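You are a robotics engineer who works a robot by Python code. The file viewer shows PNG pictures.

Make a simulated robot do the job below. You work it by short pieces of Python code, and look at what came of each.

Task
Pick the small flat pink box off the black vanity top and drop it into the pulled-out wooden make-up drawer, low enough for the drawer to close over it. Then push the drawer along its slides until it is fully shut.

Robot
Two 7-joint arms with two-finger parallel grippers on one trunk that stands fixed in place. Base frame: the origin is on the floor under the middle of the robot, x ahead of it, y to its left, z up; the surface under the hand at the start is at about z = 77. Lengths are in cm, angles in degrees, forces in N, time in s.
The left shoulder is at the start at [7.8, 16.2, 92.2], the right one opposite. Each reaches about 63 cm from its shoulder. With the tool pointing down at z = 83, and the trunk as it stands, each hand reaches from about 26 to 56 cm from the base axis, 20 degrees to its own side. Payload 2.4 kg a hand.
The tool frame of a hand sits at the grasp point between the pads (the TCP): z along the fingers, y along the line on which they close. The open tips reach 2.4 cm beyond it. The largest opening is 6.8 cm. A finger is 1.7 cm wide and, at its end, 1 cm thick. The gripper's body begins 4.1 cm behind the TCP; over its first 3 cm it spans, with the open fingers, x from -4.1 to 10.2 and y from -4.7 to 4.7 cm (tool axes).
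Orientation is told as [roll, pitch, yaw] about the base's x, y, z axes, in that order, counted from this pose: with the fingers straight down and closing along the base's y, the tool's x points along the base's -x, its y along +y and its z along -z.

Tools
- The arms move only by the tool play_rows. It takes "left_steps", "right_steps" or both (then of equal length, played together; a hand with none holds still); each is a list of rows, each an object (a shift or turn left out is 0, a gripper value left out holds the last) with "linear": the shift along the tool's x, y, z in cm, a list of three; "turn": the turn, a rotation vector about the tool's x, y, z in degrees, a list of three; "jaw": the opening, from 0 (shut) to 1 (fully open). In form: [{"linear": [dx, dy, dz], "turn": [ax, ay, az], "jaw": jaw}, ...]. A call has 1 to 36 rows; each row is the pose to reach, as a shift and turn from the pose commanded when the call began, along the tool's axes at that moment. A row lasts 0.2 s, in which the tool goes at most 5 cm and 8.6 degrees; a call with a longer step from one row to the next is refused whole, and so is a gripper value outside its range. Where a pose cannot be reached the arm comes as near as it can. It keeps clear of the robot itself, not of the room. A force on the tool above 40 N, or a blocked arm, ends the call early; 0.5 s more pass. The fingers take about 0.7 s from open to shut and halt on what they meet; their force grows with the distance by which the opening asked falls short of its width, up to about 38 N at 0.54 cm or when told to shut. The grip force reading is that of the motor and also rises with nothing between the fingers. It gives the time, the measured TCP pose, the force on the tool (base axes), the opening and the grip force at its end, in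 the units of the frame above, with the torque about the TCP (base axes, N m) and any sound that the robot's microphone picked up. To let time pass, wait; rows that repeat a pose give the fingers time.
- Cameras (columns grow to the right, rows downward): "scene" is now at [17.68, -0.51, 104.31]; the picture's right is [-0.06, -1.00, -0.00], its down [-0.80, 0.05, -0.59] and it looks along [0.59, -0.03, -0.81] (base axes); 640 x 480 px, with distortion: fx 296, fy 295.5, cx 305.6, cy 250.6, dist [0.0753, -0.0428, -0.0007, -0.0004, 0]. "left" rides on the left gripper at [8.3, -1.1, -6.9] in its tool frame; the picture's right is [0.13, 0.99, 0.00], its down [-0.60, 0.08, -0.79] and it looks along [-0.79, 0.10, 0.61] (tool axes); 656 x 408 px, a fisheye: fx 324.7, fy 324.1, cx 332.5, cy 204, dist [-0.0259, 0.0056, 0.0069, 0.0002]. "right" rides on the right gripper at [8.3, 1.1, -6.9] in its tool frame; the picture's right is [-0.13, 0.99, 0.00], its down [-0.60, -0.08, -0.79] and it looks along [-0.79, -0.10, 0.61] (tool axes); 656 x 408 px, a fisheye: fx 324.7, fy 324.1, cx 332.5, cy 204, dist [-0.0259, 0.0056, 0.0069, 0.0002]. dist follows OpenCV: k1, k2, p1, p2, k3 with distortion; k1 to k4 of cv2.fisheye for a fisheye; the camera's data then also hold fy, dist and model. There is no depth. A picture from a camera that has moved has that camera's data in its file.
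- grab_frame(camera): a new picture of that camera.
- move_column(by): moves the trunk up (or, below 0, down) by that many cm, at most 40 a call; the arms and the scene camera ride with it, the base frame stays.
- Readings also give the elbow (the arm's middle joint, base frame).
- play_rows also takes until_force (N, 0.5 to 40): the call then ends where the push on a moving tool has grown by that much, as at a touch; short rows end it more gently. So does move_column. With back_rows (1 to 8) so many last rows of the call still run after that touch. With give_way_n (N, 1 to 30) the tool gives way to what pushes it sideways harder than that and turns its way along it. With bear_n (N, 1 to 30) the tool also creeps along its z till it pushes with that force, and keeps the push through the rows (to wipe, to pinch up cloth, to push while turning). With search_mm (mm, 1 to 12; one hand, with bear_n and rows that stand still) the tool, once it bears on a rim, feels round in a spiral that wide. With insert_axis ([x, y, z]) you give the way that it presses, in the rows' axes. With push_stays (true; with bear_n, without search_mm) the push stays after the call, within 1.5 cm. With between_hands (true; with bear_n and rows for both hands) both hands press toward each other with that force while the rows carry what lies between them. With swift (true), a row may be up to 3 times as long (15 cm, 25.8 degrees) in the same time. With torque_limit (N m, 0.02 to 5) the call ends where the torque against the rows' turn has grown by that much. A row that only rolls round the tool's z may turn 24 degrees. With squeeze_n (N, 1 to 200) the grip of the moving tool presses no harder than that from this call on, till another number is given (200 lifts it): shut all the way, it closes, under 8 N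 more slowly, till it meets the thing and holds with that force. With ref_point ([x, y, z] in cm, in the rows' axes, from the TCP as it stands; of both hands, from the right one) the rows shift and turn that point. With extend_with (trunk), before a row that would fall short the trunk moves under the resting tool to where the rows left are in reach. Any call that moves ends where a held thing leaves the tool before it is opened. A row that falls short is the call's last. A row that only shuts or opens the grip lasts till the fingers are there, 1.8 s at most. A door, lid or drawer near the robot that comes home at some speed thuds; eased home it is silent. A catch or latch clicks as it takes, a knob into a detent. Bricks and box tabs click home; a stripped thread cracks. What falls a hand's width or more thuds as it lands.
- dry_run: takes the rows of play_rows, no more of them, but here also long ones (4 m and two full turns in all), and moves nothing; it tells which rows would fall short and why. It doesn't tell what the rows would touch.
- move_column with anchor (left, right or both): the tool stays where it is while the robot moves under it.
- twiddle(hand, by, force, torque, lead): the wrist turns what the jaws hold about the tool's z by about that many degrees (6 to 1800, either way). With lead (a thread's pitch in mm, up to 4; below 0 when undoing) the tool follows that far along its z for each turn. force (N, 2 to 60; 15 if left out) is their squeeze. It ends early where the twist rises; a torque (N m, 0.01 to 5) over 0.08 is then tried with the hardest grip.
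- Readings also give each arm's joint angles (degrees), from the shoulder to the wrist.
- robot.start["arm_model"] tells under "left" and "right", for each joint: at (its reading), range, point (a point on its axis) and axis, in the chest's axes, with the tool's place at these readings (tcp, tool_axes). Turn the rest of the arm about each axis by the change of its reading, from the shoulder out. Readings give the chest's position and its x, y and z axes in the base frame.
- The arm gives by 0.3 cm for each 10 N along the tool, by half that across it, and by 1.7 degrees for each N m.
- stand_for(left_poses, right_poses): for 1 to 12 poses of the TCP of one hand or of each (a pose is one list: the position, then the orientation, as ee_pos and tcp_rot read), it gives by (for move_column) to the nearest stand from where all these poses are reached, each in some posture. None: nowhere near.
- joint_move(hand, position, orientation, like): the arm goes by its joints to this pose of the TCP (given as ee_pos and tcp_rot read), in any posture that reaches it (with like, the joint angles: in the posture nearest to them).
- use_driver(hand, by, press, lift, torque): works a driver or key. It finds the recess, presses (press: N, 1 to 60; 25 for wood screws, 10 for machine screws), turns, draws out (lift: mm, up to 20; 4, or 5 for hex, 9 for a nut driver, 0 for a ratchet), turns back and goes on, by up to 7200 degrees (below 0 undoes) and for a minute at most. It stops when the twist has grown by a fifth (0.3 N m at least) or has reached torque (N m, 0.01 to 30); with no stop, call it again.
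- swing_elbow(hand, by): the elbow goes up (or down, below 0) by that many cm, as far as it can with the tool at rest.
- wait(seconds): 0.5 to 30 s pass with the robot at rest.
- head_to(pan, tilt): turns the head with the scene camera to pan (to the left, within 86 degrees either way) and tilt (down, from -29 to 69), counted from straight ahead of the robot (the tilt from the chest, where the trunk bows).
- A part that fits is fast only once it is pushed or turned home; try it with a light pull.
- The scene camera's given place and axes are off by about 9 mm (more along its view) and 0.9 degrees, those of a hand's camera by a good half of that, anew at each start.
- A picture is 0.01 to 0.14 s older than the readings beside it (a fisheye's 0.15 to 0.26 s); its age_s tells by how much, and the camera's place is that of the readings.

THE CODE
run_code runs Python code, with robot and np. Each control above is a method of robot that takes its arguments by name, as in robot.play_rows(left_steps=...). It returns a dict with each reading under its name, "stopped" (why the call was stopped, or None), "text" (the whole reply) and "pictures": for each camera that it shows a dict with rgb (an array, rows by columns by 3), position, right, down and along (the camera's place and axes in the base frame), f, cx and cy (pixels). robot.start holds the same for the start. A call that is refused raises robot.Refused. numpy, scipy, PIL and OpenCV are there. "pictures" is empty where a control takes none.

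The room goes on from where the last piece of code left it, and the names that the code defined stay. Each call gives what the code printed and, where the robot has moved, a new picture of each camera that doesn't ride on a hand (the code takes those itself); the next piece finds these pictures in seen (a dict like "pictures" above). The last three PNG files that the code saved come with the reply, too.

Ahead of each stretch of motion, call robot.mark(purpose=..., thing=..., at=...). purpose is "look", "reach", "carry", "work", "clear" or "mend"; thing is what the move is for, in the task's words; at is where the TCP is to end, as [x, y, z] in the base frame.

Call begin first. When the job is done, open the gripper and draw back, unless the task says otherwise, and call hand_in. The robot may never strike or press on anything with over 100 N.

Request:
begin()

```text
The code runs in /workdir/runs/start0.
time_s: 0.0
left_ee_pos: [30.87, 10.84, 105.4]
left_tcp_rot: [0.1, 0.0, 0.1]
left_wrist_force: [-0.2, 0.9, -0.3]
left_ft_torque: [0.0, 0.0, -0.01]
left_opening: 6.79
left_gripper_force: 0.0
left_joint angles: [164.5, 31.4, -101.6, 83.6, 140.7, -115.2, 58.8]
left_elbow: [18.93, 26.23, 110.79]
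right_ee_pos: [40.97, -19.52, 97.0]
right_tcp_rot: [0.0, 0.1, -0.1]
right_wrist_force: [-0.2, -0.1, 0.2]
right_ft_torque: [0.0, 0.0, 0.02]
right_opening: 6.81
right_gripper_force: 0.1
right_joint angles: [139.0, 41.8, -92.7, 77.6, -67.6, 115.3, -139.7]
right_elbow: [23.43, -30.15, 103.45]
trunk travel left (down, up): [-13.9, 71.0]
chest position: [6.44, 0.03, 92.67]
chest axes: [[0.9701, 0.0001, -0.2426], [0.0, 1.0, 0.0005], [0.2426, -0.0005, 0.9701]]
head pan, tilt: [-3.2, 53.4]
at 0 s; pictures: scene
```

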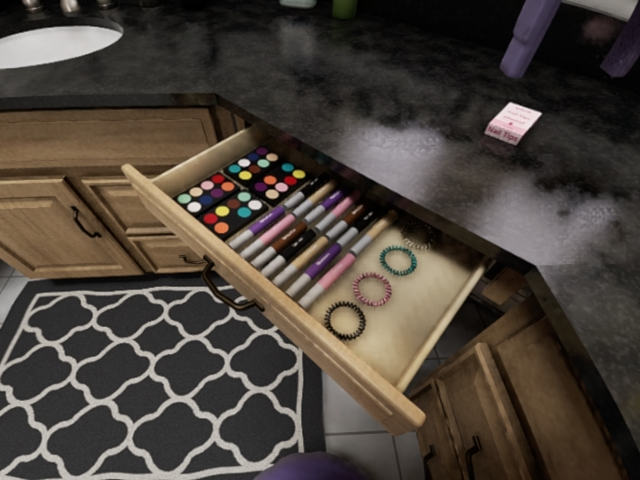

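```python
import numpy as np, cv2
from PIL import Image
print(robot.start.keys())
print(robot.start['text'])
print(robot.start['arm_model'])
P={}
for c in ['scene','left','right']:
    r=robot.grab_frame(camera=c)
    p=r['pictures'][c]
    P[c]=p
    print(c,{k:v for k,v in p.items() if k!='rgb'})
    im=Image.fromarray(p['rgb']); im=im.resize((im.width*2,im.height*2),Image.LANCZOS); im.save(f'{c}0.png')
```

```text
dict_keys(['stopped', 'text', 'time_s', 'left_ee_pos', 'left_tcp_rot', 'left_wrist_force', 'left_ft_torque', 'left_opening', 'left_gripper_force', 'left_joint angles', 'left_elbow', 'right_ee_pos', 'right_tcp_rot', 'right_wrist_force', 'right_ft_torque', 'right_opening', 'right_gripper_force', 'right_joint angles', 'right_elbow', 'trunk travel left (down, up)', 'chest position', 'chest axes', 'head pan, tilt', 'pictures', 'arm_model'])
time_s: 0.0
left_ee_pos: [30.87, 10.84, 105.4]
left_tcp_rot: [0.1, 0.0, 0.1]
left_wrist_force: [-0.2, 0.9, -0.3]
left_ft_torque: [0.0, 0.0, -0.01]
left_opening: 6.79
left_gripper_force: 0.0
left_joint angles: [164.5, 31.4, -101.6, 83.6, 140.7, -115.2, 58.8]
left_elbow: [18.93, 26.23, 110.79]
right_ee_pos: [40.97, -19.52, 97.0]
right_tcp_rot: [0.0, 0.1, -0.1]
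right_wrist_force: [-0.2, -0.1, 0.2]
right_ft_torque: [0.0, 0.0, 0.02]
right_opening: 6.81
right_gripper_force: 0.1
right_joint angles: [139.0, 41.8, -92.7, 77.6, -67.6, 115.3, -139.7]
right_elbow: [23.43, -30.15, 103.45]
trunk travel left (down, up): [-13.9, 71.0]
chest position: [6.44, 0.03, 92.67]
chest axes: [[0.9701, 0.0001, -0.2426], [0.0, 1.0, 0.0005], [0.2426, -0.0005, 0.9701]]
head pan, tilt: [-3.2, 53.4]
{'left': {'at': [164.5, 31.38, -101.57, 83.6, 140.7, -115.19, 58.81], 'range': [[-66.0, 170.0], [-23.0, 147.0], [-147.0, 147.0], [2.0, 144.0], [-164.0, 164.0], [-115.0, 115.0], [-172.0, 172.0]], 'point': [[1.47, 10.15, -0.06], [1.47, 16.27, -0.06], [3.08, 20.01, 5.85], [7.68, 26.54, 20.79], [10.63, 22.68, 26.55], [15.88, 11.07, 34.5], [17.25, 11.07, 29.17]], 'axis': [[-0.0001, -1.0, 0.0005], [-0.9652, 0.0002, 0.2617], [-0.2235, -0.521, -0.8238], [0.9183, 0.1709, -0.3572], [-0.3497, 0.773, -0.5293], [-0.8282, -0.5192, -0.211], [-0.2474, 0.0009, 0.9689]], 'slides': [False, False, False, False, False, False, False], 'tcp': [19.99, 11.06, 18.41], 'tool_axes': [[-0.9689, -0.0016, -0.2474], [-0.0014, 1.0, -0.0013], [0.2474, -0.0009, -0.9689]]}, 'right': {'at': [139.01, 41.8, -92.67, 77.63, -67.61, 115.33, -139.65], 'range': [[-66.0, 170.0], [-23.0, 147.0], [-147.0, 147.0], [2.0, 144.0], [-164.0, 164.0], [-115.0, 115.0], [-172.0, 172.0]], 'point': [[1.47, -10.07, -0.05], [1.47, -16.18, -0.05], [4.96, -20.96, 4.01], [14.32, -30.17, 14.73], [19.27, -28.16, 20.04], [27.71, -19.38, 28.82], [29.07, -19.39, 23.49]], 'axis': [[-0.0001, -1.0, 0.0005], [0.7586, -0.0004, -0.6516], [0.4856, -0.6664, 0.5658], [-0.7375, 0.0351, 0.6744], [0.5624, 0.5847, 0.5846], [-0.6265, 0.7628, -0.1602], [0.247, -0.0006, -0.969]], 'slides': [False, False, False, False, False, False, False], 'tcp':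 [31.82, -19.39, 12.73], 'tool_axes': [[-0.969, 0.001, -0.247], [0.0011, 1.0, -0.0003], [0.247, -0.0006, -0.969]]}}
scene {'position': array([ 17.68,  -0.51, 104.31]), 'right': array([-5.660e-02, -9.984e-01, -1.000e-04]), 'down': array([-0.8044,  0.0457, -0.5923]), 'along': array([ 0.5913, -0.0334, -0.8057]), 'f': 296.0, 'cx': 305.6, 'cy': 250.6, 'fy': 295.5, 'dist': array([ 0.0753, -0.0428, -0.0007, -0.0004,  0.    ]), 'model': 'radial', 'age_s': 0.105}
left {'position': array([ 22.42,   9.98, 112.35]), 'right': array([-0.1306,  0.9914, -0.0019]), 'down': array([0.6042, 0.0811, 0.7926]), 'along': array([ 0.786 ,  0.1024, -0.6097]), 'f': 324.7, 'cx': 332.5, 'cy': 204.0, 'fy': 324.1, 'dist': array([-0.0259,  0.0056,  0.0069,  0.0002]), 'model': 'fisheye', 'age_s': 0.201}
right {'position': array([ 32.52, -18.46, 103.84]), 'right': array([ 1.314e-01,  9.913e-01, -7.000e-04]), 'down': array([ 0.6051, -0.0796,  0.7921]), 'along': array([ 0.7852, -0.1045, -0.6104]), 'f': 324.7, 'cx': 332.5, 'cy': 204.0, 'fy': 324.1, 'dist': array([-0.0259,  0.0056,  0.0069,  0.0002]), 'model': 'fisheye', 'age_s': 0.157}
at 0 s; pictures: scene0.png, left0.png, right0.png
```

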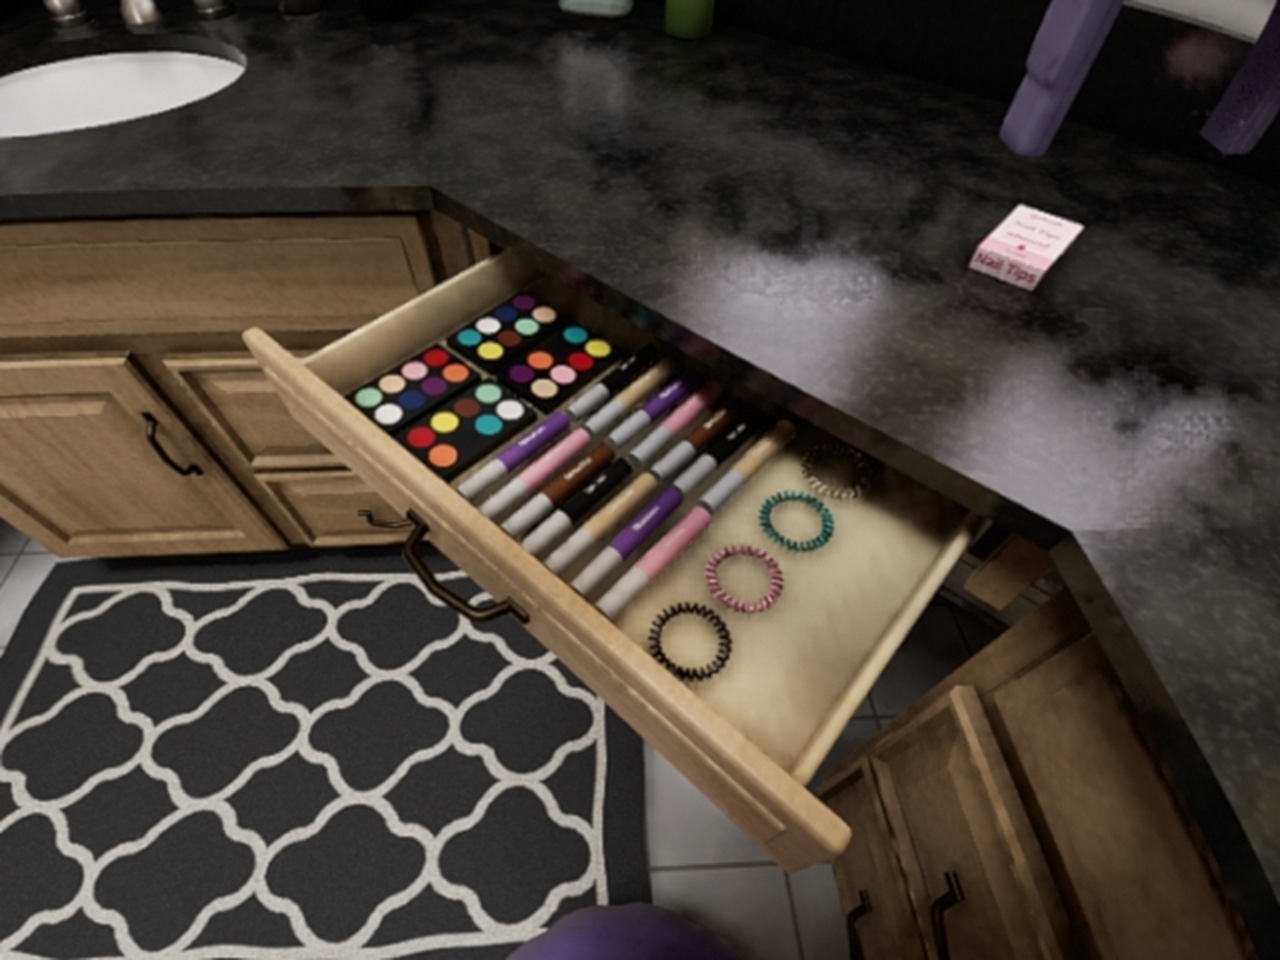

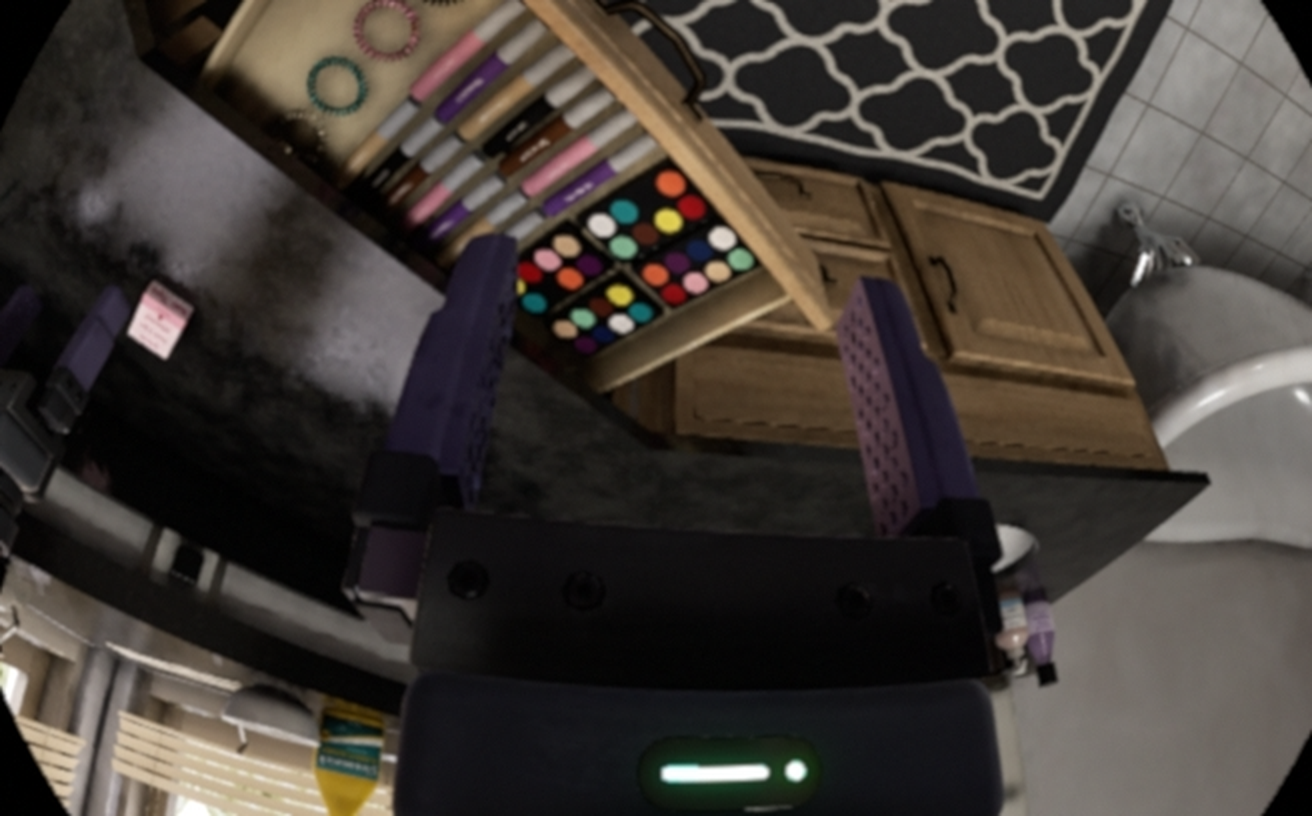

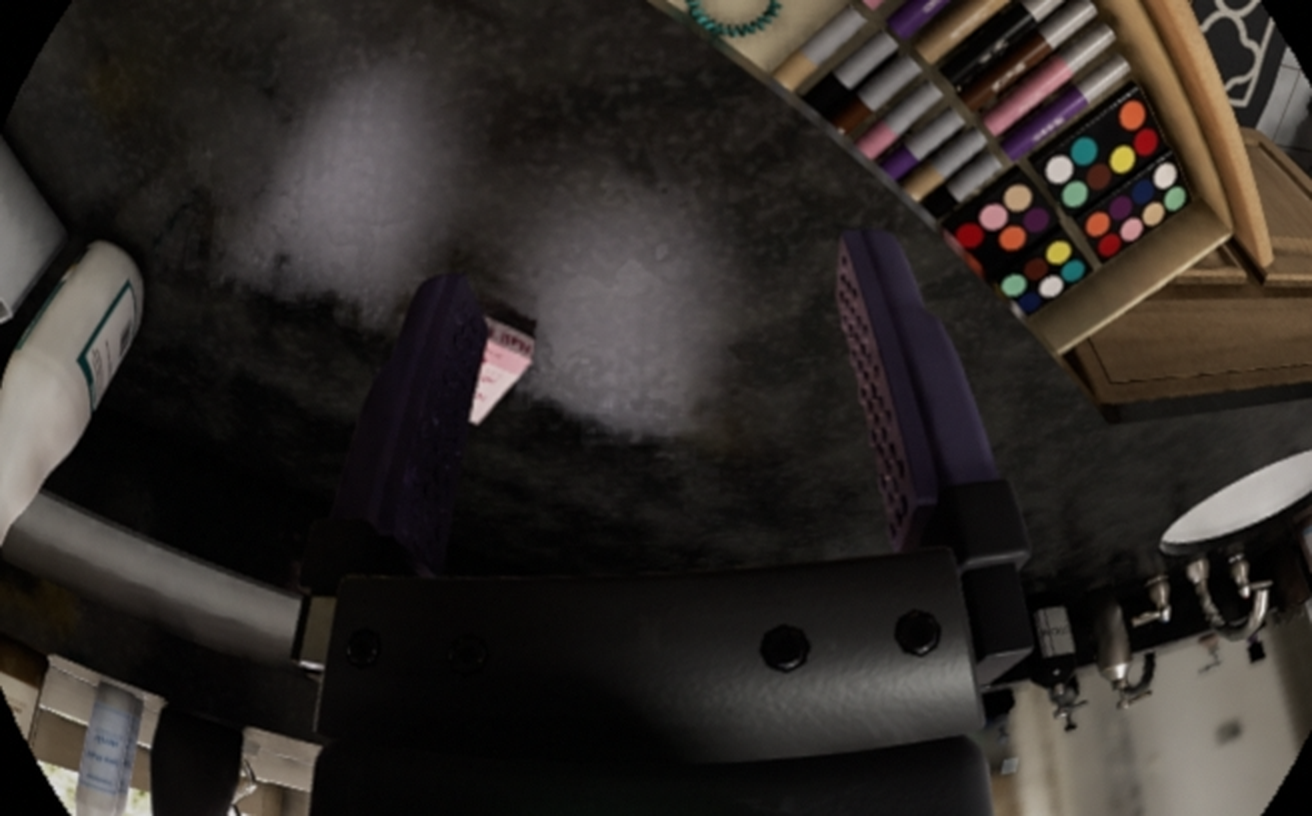

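```python
from scipy.spatial.transform import Rotation as Rot
def ray(p,uv):
    K=np.array([[p['f'],0,p['cx']],[0,p.get('fy',p['f']),p['cy']],[0,0,1.]])
    pt=np.array(uv,float).reshape(1,1,2)
    if p.get('model')=='fisheye':
        n=cv2.fisheye.undistortPoints(pt,K,np.array(p['dist'],float).reshape(4,1))[0,0]
    else:
        n=cv2.undistortPoints(pt,K,np.array(p['dist'],float))[0,0]
    d=n[0]*np.array(p['right'])+n[1]*np.array(p['down'])+np.array(p['along'])
    return np.array(p['position'],float), d/np.linalg.norm(d)
def onz(p,uv,z):
    o,d=ray(p,uv); return o+d*(z-o[2])/d[2]
def proj(p,X):
    X=np.atleast_2d(np.array(X,float))-np.array(p['position'])
    C=np.stack([X@p['right'],X@p['down'],X@p['along']],1)
    K=np.array([[p['f'],0,p['cx']],[0,p.get('fy',p['f']),p['cy']],[0,0,1.]])
    if p.get('model')=='fisheye':
        r=np.hypot(C[:,0],C[:,1]); th=np.arctan2(r,C[:,2]); k=p['dist']
        td=th*(1+k[0]*th**2+k[1]*th**4+k[2]*th**6+k[3]*th**8)
        return np.stack([K[0,0]*td*C[:,0]/r+K[0,2],K[1,1]*td*C[:,1]/r+K[1,2]],1)
    uv,_=cv2.projectPoints(C.reshape(-1,1,3),np.zeros(3),np.zeros(3),K,np.array(p['dist'],float))
    return uv[:,0]
def tri(obs):
    A=np.zeros((3,3));b=np.zeros(3);R=[]
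    for p,uv in obs:
        o,d=ray(p,uv);M=np.eye(3)-np.outer(d,d);A+=M;b+=M@o;R.append((o,M))
    X=np.linalg.solve(A,b)
    return X,[float(np.linalg.norm(M@(X-o))) for o,M in R]
from PIL import ImageDraw
def crop(p,box,s,name,gain=1.0,gamma=1.0,pts=None,step=10):
    a=p['rgb'].astype(float)/255
    a=np.clip((a*gain)**gamma,0,1)
    im=Image.fromarray((a*255).astype(np.uint8)).crop(box)
    im=im.resize((im.width*s,im.height*s),Image.BICUBIC)
    d=ImageDraw.Draw(im)
    for x in range((box[0]//step+1)*step,box[2],step):
        X=(x-box[0]+.5)*s; d.line([(X,0),(X,8)],fill=(0,255,0)); d.text((X+2,8),str(x),fill=(0,255,0))
    for y in range((box[1]//step+1)*step,box[3],step):
        Y=(y-box[1]+.5)*s; d.line([(0,Y),(8,Y)],fill=(0,255,0)); d.text((10,Y-5),str(y),fill=(0,255,0))
    if pts is not None:
        for u,v in pts:
            X=(u-box[0]+.5)*s;Y=(v-box[1]+.5)*s
            d.ellipse([X-3,Y-3,X+3,Y+3],outline=(0,255,255))
    im.save(name)
crop(P['scene'],(470,85,560,160),12,'a.png',gamma=0.8)
crop(P['left'],(45,125,115,195),12,'b.png',gamma=0.8)
crop(P['right'],(215,145,295,225),12,'c.png',gamma=0.8)
```

```text
at 0 s; pictures: a.png, b.png, c.png
```

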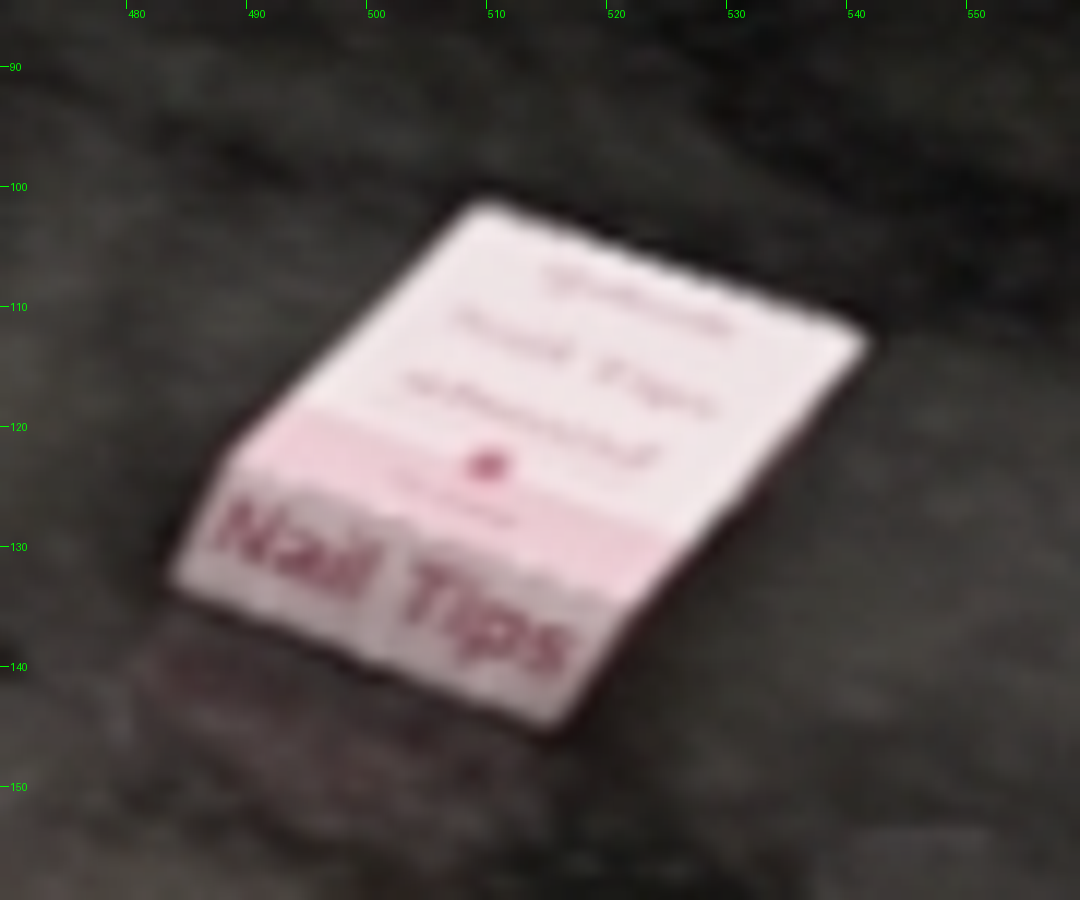

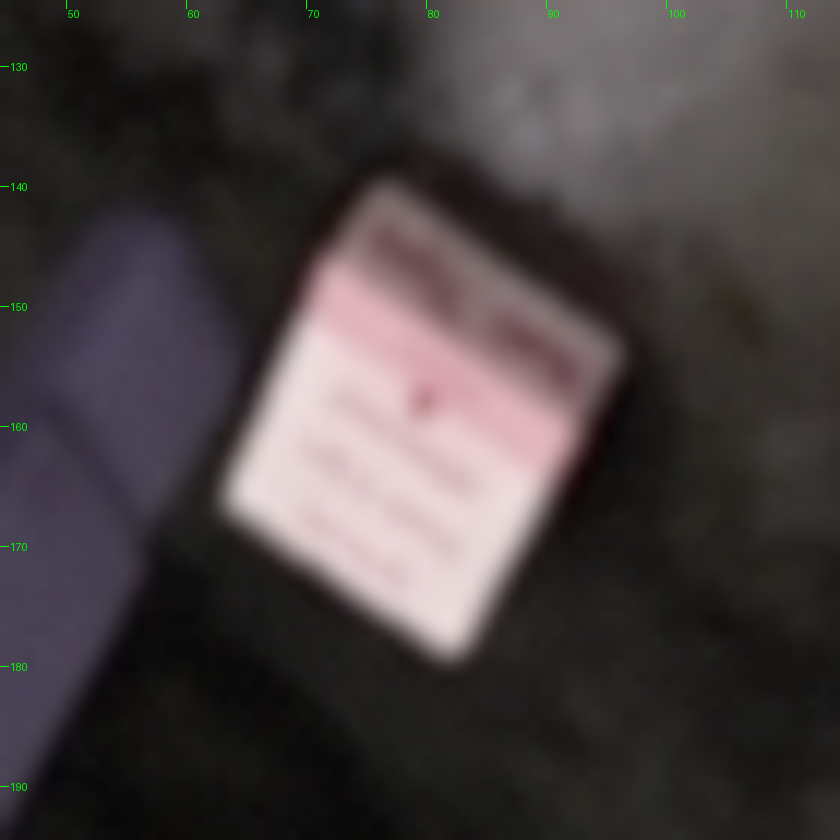

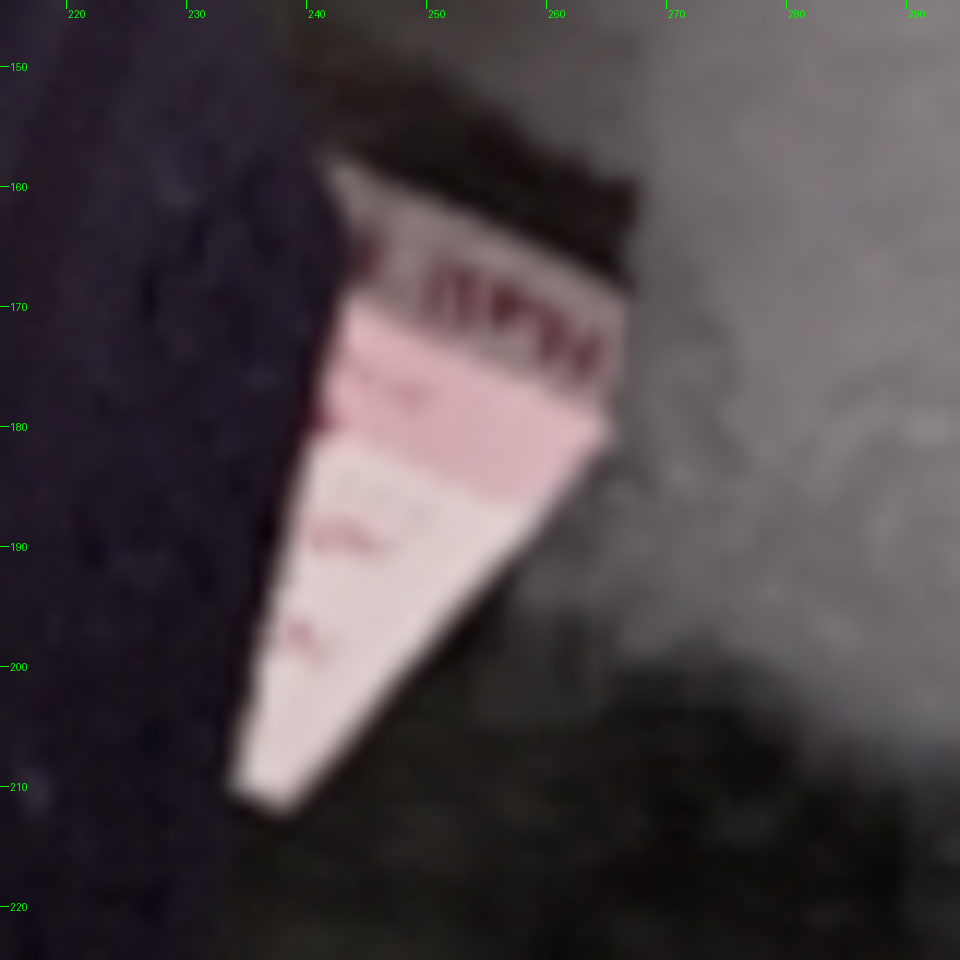

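```python
S,L,Rr=P['scene'],P['left'],P['right']
pts={'farL':[(S,(509.3,100.8)),(L,(82.5,180)),(Rr,(238.3,212.8))],
'farR':[(S,(542.3,112.5)),(L,(62.3,166.5))],
'nearL':[(S,(488.3,122.7)),(L,(93,160)),(Rr,(265.8,179.7))],
'nearR':[(S,(521.8,135.3)),(L,(71.3,145.8))],
'botL':[(S,(483.3,133)),(L,(96.8,153.3)),(Rr,(267,169.5))],
'botR':[(S,(515.5,145.5)),(L,(76,138.7))],
'dot':[(S,(510.2,123.2)),(L,(79.7,158))]}
for k,v in pts.items():
    X,e=tri(v); print(k,X.round(2),np.round(e,2))
    z=77 if k.startswith('bot') else 78.8
    print('    ',[onz(p,uv,z).round(2) for p,uv in v])
crop(S,(300,200,580,450),4,'a.png',gamma=0.7,step=20)
crop(S,(100,80,340,320),4,'b.png',gamma=0.7,step=20)
crop(L,(50,0,450,240),3,'c.png',gamma=0.6,step=20)
```

```text
farL [ 66.83 -36.85  77.3 ] [1.02 0.85 0.22]
     [array([ 64.66, -36.28,  78.8 ]), array([ 64.54, -33.59,  78.8 ]), array([ 65.  , -35.64,  78.8 ])]
farR [ 64.39 -42.3   76.2 ] [0.8 0.8]
     [array([ 60.87, -39.73,  78.8 ]), array([ 60.85, -37.27,  78.8 ])]
nearL [ 60.72 -30.77  77.22] [1.05 0.89 0.19]
     [array([ 58.72, -30.4 ,  78.8 ]), array([ 58.68, -27.73,  78.8 ]), array([ 59.09, -29.87,  78.8 ])]
nearR [ 58.4  -36.03  76.09] [0.78 0.78]
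     [array([ 55.18, -33.76,  78.8 ]), array([ 55.26, -31.45,  78.8 ])]
botL [ 60.76 -30.88  75.41] [1.07 0.91 0.19]
     [array([ 58.89, -30.6 ,  77.  ]), array([ 58.81, -27.91,  77.  ]), array([ 59.22, -30.01,  77.  ])]
botR [ 58.16 -35.81  74.4 ] [0.86 0.86]
     [array([ 55.37, -33.98,  77.  ]), array([ 55.24, -31.44,  77.  ])]
dot [ 61.96 -35.8   75.93] [0.89 0.89]
     [array([ 58.33, -33.53,  78.8 ]), array([ 58.29, -30.91,  78.8 ])]
at 0 s; pictures: a.png, b.png, c.png
```

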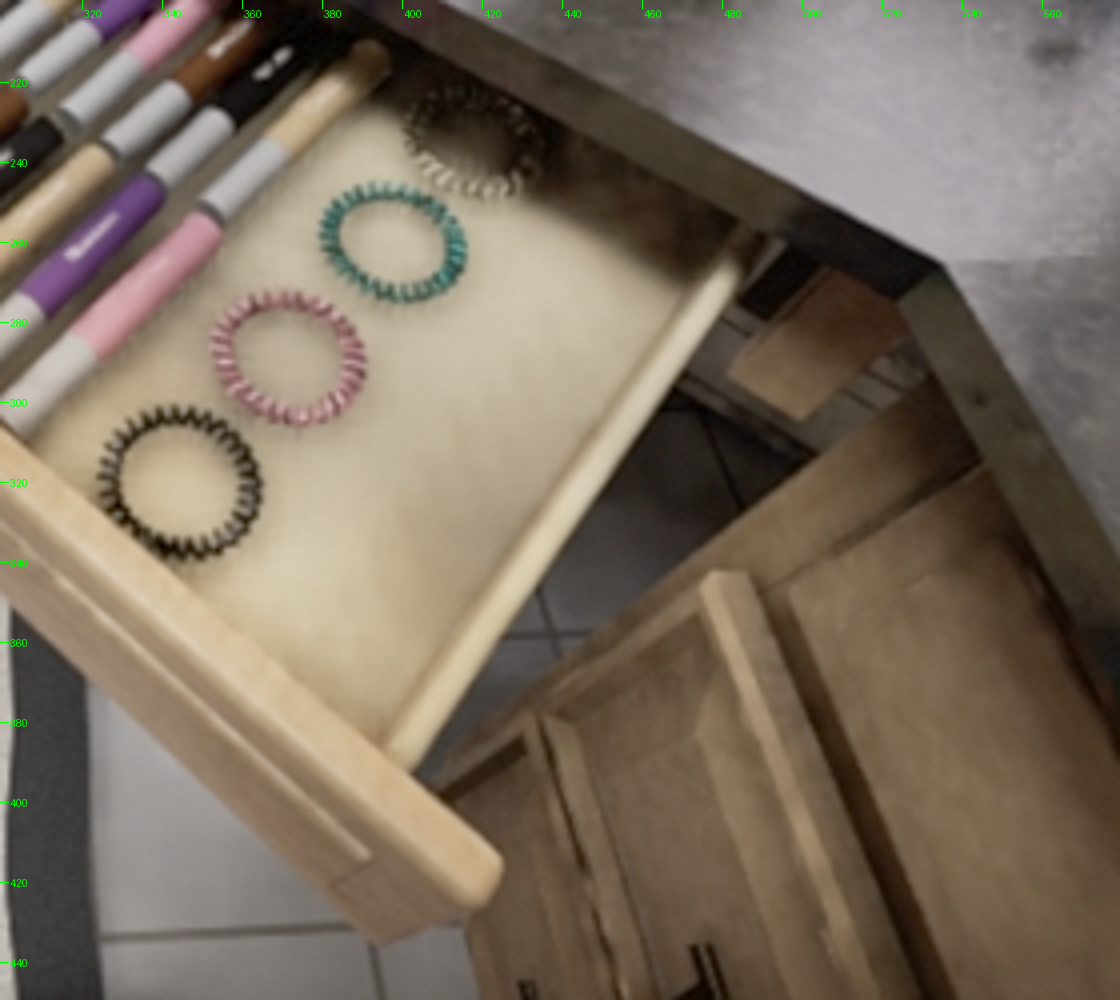

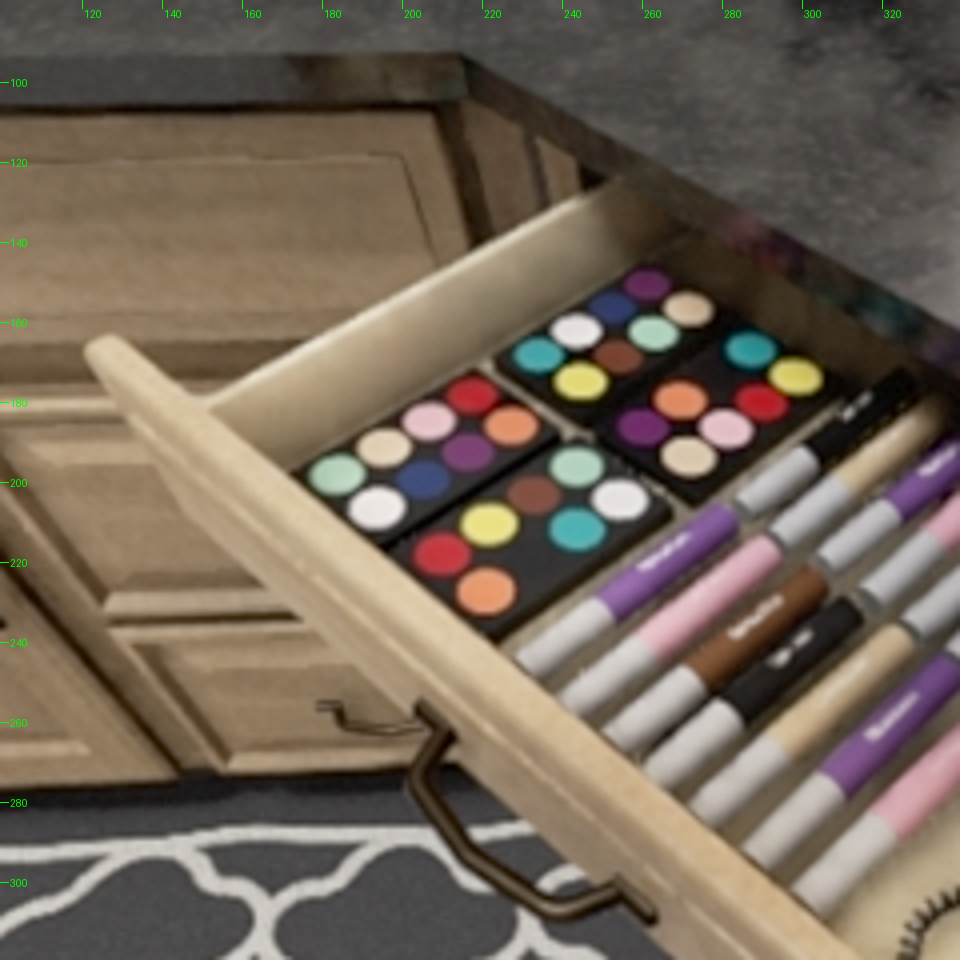

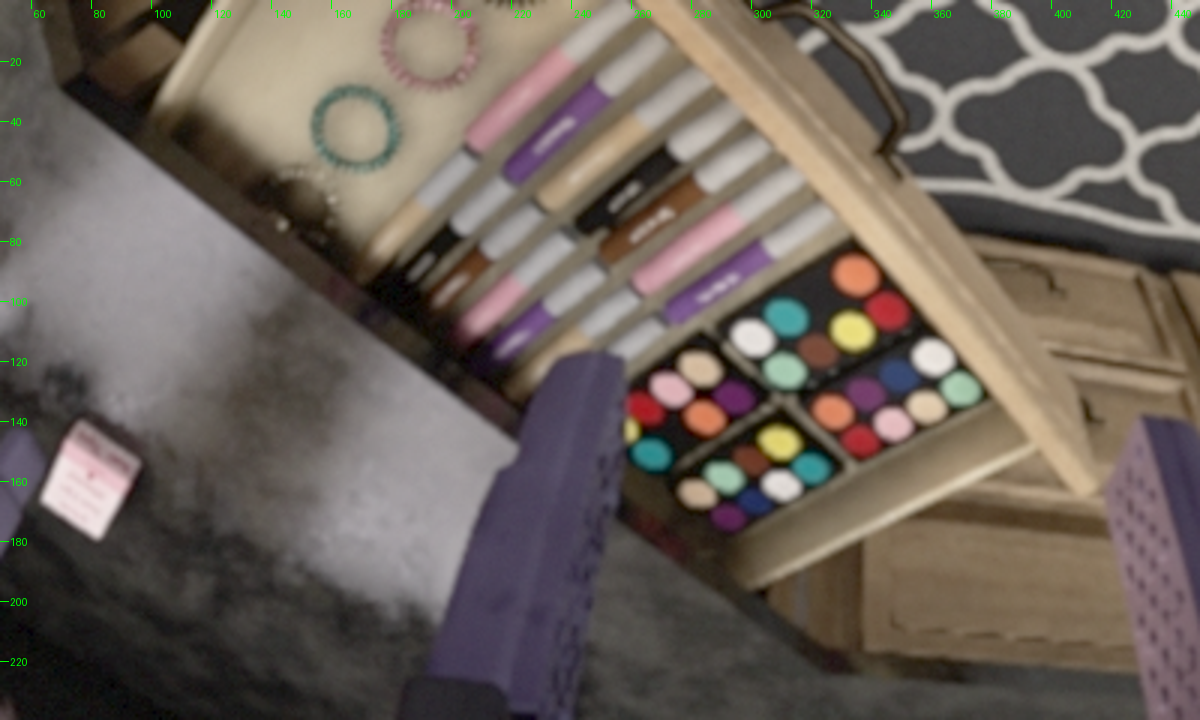

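```python
crop(Rr,(320,0,656,230),4,'a.png',gamma=0.6,step=20)
crop(S,(480,0,640,100),7,'b.png',gamma=0.5,step=10)
crop(L,(0,110,120,290),6,'c.png',gamma=0.5,step=10)
```

```text
at 0 s; pictures: a.png, b.png, c.png
```

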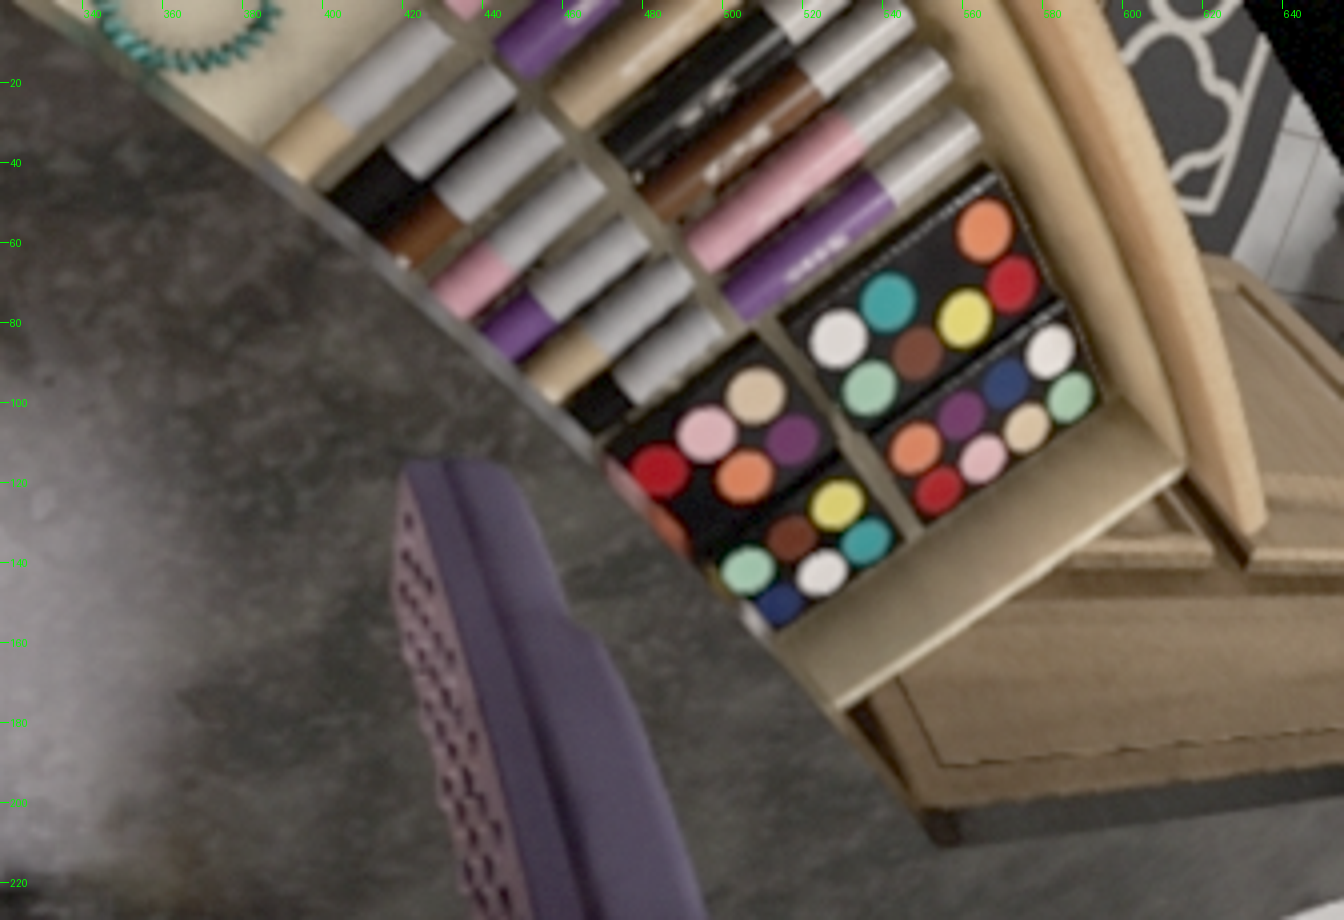

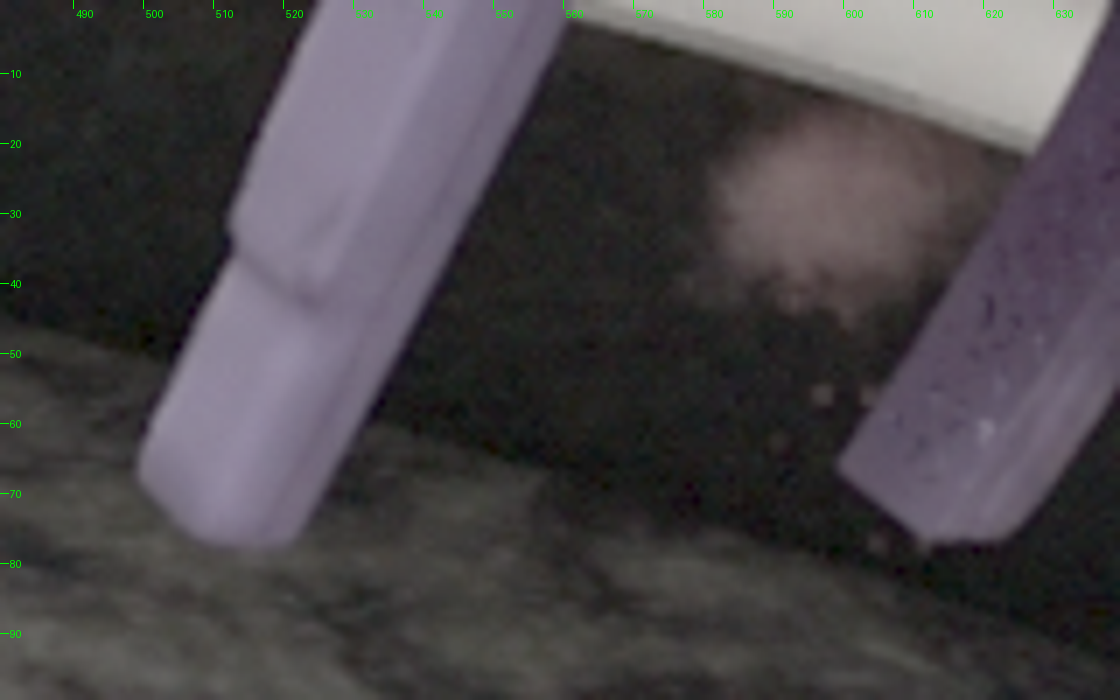

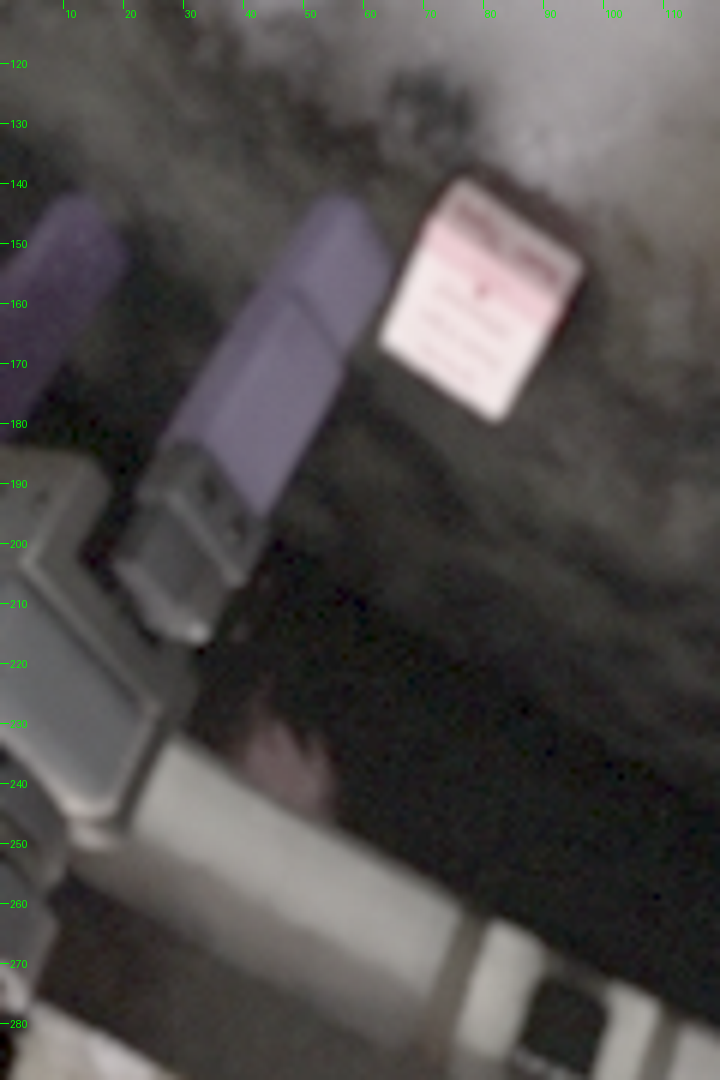

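```python
from scipy.optimize import least_squares
def cS(x,y): return (100+x/4-.5,80+y/4-.5)
def cL(x,y): return (50+x/3-.5,y/3-.5)
def cR(x,y): return (320+x/4-.5,y/4-.5)
dots={'o1':((485,591),(855,274),(984,230)),'r1':((442,554),(886,311),(1011,284)),'y1':((489,524),(852,331),(964,318)),
't1':((577,528),(786,317),(888,301)),'w1':((620,498),(752,338),(838,338)),'m1':((576,466),(785,371),(869,388)),
'w2':((376,508),(933,357),(1050,350)),'m2':((337,474),(960,388),(1070,397)),'b2':((383,447),(927,407),(1026,428)),
'p2':((428,421),(893,424),(983,459)),'r2':((472,395),(859,441),(938,490)),'o2':((512,425),(832,412),(915,447)),
'b3':((688,456),(700,369),(755,395)),'p3':((726,428),(671,389),(706,433)),'o3':((680,400),(705,417),(745,476)),
'y4':((580,381),(780,442),(837,504)),'t4':((538,354),(811,468),(866,541)),'w4':((576,330),(781,485),(821,573)),'m4':((653,333),(723,477),(747,570))}
OB={k:{'S':cS(*v[0]),'L':cL(*v[1]),'R':cR(*v[2])} for k,v in dots.items()}
OB['teal']={'S':(398,260),'L':(168.3,42.3)}
OB['pinkr']={'S':(371.7,288.7),'L':(193,14)}
nm={id(S):'S',id(L):'L',id(Rr):'R'}
for k,v in pts.items(): OB[k]={nm[id(p)]:uv for p,uv in v}
OB['tipL']={'S':(510.5,72),'L':(58,148)}
OB['tipR']={'S':(612,71),'L':(14,147)}
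cams={'S':S,'L':L,'R':Rr}
def adj(p,d):
    q=dict(p);R=Rot.from_rotvec(np.radians(d[3:6])).as_matrix()
    q['position']=np.array(p['position'])+d[:3]
    for k in('right','down','along'): q[k]=R@np.array(p[k])
    return q
keys=list(OB)
X0=np.array([tri([(cams[c],uv) for c,uv in OB[k].items()])[0] for k in keys])
sig={'S':(0.6,0.6),'L':(0.35,0.35),'R':(0.35,0.35)}
def res(x):
    C={c:adj(cams[c],x[6*i:6*i+6]) for i,c in enumerate('SLR')}
    X=x[18:].reshape(-1,3);r=[]
    D=dict(zip(keys,X))
    for k in keys:
        w=2.0 if k.startswith('tip') else 0.5
        for c,uv in OB[k].items(): r+=list((proj(C[c],D[k])[0]-uv)/w)
    for i,c in enumerate('SLR'):
        r+=list(x[6*i:6*i+3]/sig[c][0])+list(x[6*i+3:6*i+6]/sig[c][1])
    r+=list((D['tipL']-[40.97,-19.52+3.9,94.6])/0.2)+list((D['tipR']-[40.97,-19.52-3.9,94.6])/0.2)
    zs=np.array([D[k][2] for k in dots]); r+=list((zs-zs.mean())/0.1)
    zs=np.array([D[k][2] for k in ['farL','farR','nearL','nearR','dot']]); r+=list((zs-zs.mean())/0.05)
    r+=[(D['botL'][2]-D['botR'][2])/0.05,(D['botL'][2]-77)/0.7]
    r+=list((D['botL']-D['nearL'])[:2]/0.05)+list((D['botR']-D['nearR'])[:2]/0.05)
    return np.array(r)
sol=least_squares(res,np.r_[np.zeros(18),X0.ravel()])
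print(sol.cost,len(sol.fun));print(sol.x[:18].reshape(3,6).round(2))
D=dict(zip(keys,sol.x[18:].reshape(-1,3)))
for k in keys: print(k,D[k].round(2))
C={c:adj(cams[c],sol.x[6*i:6*i+6]) for i,c in enumerate('SLR')}
S2,L2,R2=C['S'],C['L'],C['R']
for k,o in {'cornerL':[(S2,(215.5,93.5)),(L2,(326,224.5)),(R2,(553.3,210.7))],'cornerR':[(S2,(535.5,265.5)),(L2,(70.2,29.5))],
 'wallLfront':[(S2,(152,180)),(L2,(394.5,147.8)),(R2,(615.7,115.7))],
 'frontLtop':[(S2,cS(102,345)),(L2,cL(1088,488)),(R2,cR(1255,525))],
 'handleL':[(S2,cS(445,735)),(L2,cL(885,150))],
 'handleLbend':[(S2,cS(418,778)),(L2,cL(900,112))]}.items():
    X,e=tri(o);print(k,X.round(2),np.round(e,2))
```

```text
15.37060799129766 218
[[ 0.22  1.07  0.56  0.05  0.22  0.32]
 [-0.02 -0.47  0.4  -0.5  -0.1   0.14]
 [ 0.39  0.31 -0.04  0.11 -0.4  -0.18]]
o1 [51.69 13.31 66.24]
r1 [53.92 15.41 66.25]
y1 [55.67 13.63 66.21]
t1 [55.16  9.72 66.24]
w1 [56.92  7.89 66.24]
m1 [59.19 10.03 66.21]
w2 [56.83 18.69 66.24]
m2 [59.04 20.8  66.25]
b2 [60.85 19.05 66.21]
p2 [62.57 17.21 66.22]
r2 [64.32 15.32 66.24]
o2 [62.07 13.25 66.23]
b3 [59.64  4.86 66.2 ]
p3 [61.45  3.08 66.2 ]
o3 [63.57  5.31 66.21]
y4 [65.13 10.23 66.22]
t4 [67.24 12.46 66.22]
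w4 [69.08 10.65 66.22]
m4 [68.76  6.72 66.22]
teal [ 44.55 -15.88  64.54]
pinkr [ 39.36 -10.6   64.81]
farL [ 66.08 -35.71  78.54]
farR [ 62.29 -39.39  78.53]
nearL [ 60.05 -29.8   78.51]
nearR [ 56.42 -33.33  78.54]
botL [ 60.04 -29.83  76.81]
botR [ 56.41 -33.34  76.81]
dot [ 59.64 -33.    78.53]
tipL [ 40.92 -15.63  94.5 ]
tipR [ 40.88 -23.48  94.53]
cornerL [75.83 14.79 76.52] [0.29 0.24 0.13]
cornerR [ 35.91 -26.99  75.17] [0.11 0.11]
wallLfront [59.23 24.94 70.38] [0.22 0.17 0.06]
frontLtop [60.09 28.29 72.79] [0.09 0.14 0.15]
handleL [43.   13.47 68.02] [0.14 0.14]
handleLbend [40.27 13.7  69.39] [0.18 0.18]
at 0 s; pictures: none, as the robot has not moved
```

```python
ang=np.radians(-45)
U=np.array([np.cos(ang),np.sin(ang),0]);V=np.array([-np.sin(ang),np.cos(ang),0]);Z=np.array([0,0,1.])
def uvz(X): return np.array([X@U,X@V,X[2]])
def W(u,v,z): return u*U+v*V+z*Z
def ortho(p,z,ur,vr,s,name,gamma=0.7,polys=()):
    us=np.arange(ur[1],ur[0],-1/s);vs=np.arange(vr[1],vr[0],-1/s)
    vv,uu=np.meshgrid(vs,us)
    X=uu.reshape(-1,1)*U+vv.reshape(-1,1)*V+z*Z
    m=proj(p,X).astype(np.float32).reshape(len(us),len(vs),2)
    im=cv2.remap(p['rgb'],m[...,0],m[...,1],cv2.INTER_CUBIC)
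    im=Image.fromarray((255*(im/255.)**gamma).astype(np.uint8));d=ImageDraw.Draw(im)
    for u in range(int(np.ceil(ur[0]/5)*5),int(ur[1])+1,5):
        Y=(ur[1]-u)*s;d.line([(0,Y),(12,Y)],fill=(0,255,0));d.text((14,Y-5),f'u{u}',fill=(0,255,0))
        for v in range(int(np.ceil(vr[0]/5)*5),int(vr[1])+1,5):
            Xp=(vr[1]-v)*s;d.ellipse([Xp-1,Y-1,Xp+1,Y+1],fill=(0,255,0))
    for v in range(int(np.ceil(vr[0]/5)*5),int(vr[1])+1,5):
        Xp=(vr[1]-v)*s;d.line([(Xp,0),(Xp,12)],fill=(0,255,0));d.text((Xp+2,12),f'v{v}',fill=(0,255,0))
    for pl in polys:
        q=[((vr[1]-v)*s,(ur[1]-u)*s) for u,v in pl];d.line(q+q[:1],fill=(0,255,255))
    im.save(name)
for k in ['teal','pinkr','farL','farR','nearL','nearR','m2','r2','t4','w4','o1']: print(k,uvz(D[k]).round(2))
for k,uv,z in [('cornerR',(535.5,265.5),76.8),('cornerL',(215.5,93.5),76.8),('wallR front in',(396,386),70.4),('wallR front out',(403.5,391),70.4),('wallR back in',(480,263),70.4),('wallR back out',(487,266.5),70.4),('front R in',(425.5,414),72.8),('front R out',(418,426.5),72.8),('front L out',(120,167),72.8),('front L in',(127,162.5),72.8),('handleR',(253,302),68.5),('handleRbend',(237,306.5),68.5),('handleLbend',cS(418,778),68.5),('handleL',cS(445,735),68.5),('handlemid',(216,292),68.5)]:
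    print(k,onz(S2,uv,z).round(2),uvz(onz(S2,uv,z)).round(2))
ortho(S2,64.3,(10,60),(0,70),16,'a.png')
Rd=np.diag([-1,1,-1.])
def rpy2R(rpy): return Rot.from_euler('xyz',rpy,degrees=True).as_matrix()@Rd
def R2rpy(R): return Rot.from_matrix(R@Rd.T).as_euler('xyz',degrees=True)
bc=np.array([61.2,-34.55,79.3])
for yaw in(-45,135):
  for t in (0,10,20,30,40,50):
    pitch=-t if yaw==-45 else t
    r=robot.stand_for(right_poses=[list(bc)+[0,pitch,yaw]])
    print(yaw,t,rpy2R([0,pitch,yaw])[:,2].round(2),r['text'])
```

```text
teal [42.73 20.27 64.54]
pinkr [35.33 20.34 64.81]
farL [71.98 21.48 78.54]
farR [71.9  16.19 78.53]
nearL [63.54 21.39 78.51]
nearR [63.47 16.33 78.54]
m2 [27.04 56.45 66.25]
r2 [34.64 56.32 66.24]
t4 [38.74 56.36 66.22]
w4 [41.32 56.38 66.22]
o1 [27.14 45.96 66.24]
cornerR [ 34.98 -25.63  76.8 ] [42.86  6.61 76.8 ]
cornerL [75.14 14.34 76.8 ] [42.99 63.27 76.8 ]
wallR front in [24.62 -9.4  70.4 ] [24.06 10.76 70.4 ]
wallR front out [ 24.11 -10.07  70.4 ] [24.17  9.93 70.4 ]
wallR back in [ 39.65 -24.46  70.4 ] [45.33 10.74 70.4 ]
wallR back out [ 39.04 -25.16  70.4 ] [45.39  9.81 70.4 ]
front R in [ 21.66 -10.88  72.8 ] [23.01  7.62 72.8 ]
front R out [20.7  -9.89 72.8 ] [21.63  7.64 72.8 ]
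front L out [59.73 28.86 72.8 ] [21.83 62.64 72.8 ]
front L in [60.87 28.08 72.8 ] [23.18 62.9  72.8 ]
handleR [36.19  6.74 68.5 ] [20.82 30.35 68.5 ]
handleRbend [35.65  8.82 68.5 ] [18.97 31.44 68.5 ]
handleLbend [40.99 13.92 68.5 ] [19.14 38.83 68.5 ]
handleL [42.8  13.23 68.5 ] [20.91 39.62 68.5 ]
handlemid [37.98 11.86 68.5 ] [18.47 35.25 68.5 ]
-45 0 [ 0.  0. -1.] by: None
-45 10 [ 0.12 -0.12 -0.98] by: None
-45 20 [ 0.24 -0.24 -0.94] by: None
-45 30 [ 0.35 -0.35 -0.87] by: None
-45 40 [ 0.45 -0.45 -0.77] by: None
-45 50 [ 0.54 -0.54 -0.64] by: -10.0
135 0 [ 0.  0. -1.] by: None
135 10 [ 0.12 -0.12 -0.98] by: None
135 20 [ 0.24 -0.24 -0.94] by: None
135 30 [ 0.35 -0.35 -0.87] by: None
135 40 [ 0.45 -0.45 -0.77] by: None
135 50 [ 0.54 -0.54 -0.64] by: -10.0
at 0 s; pictures: scene, a.png
```

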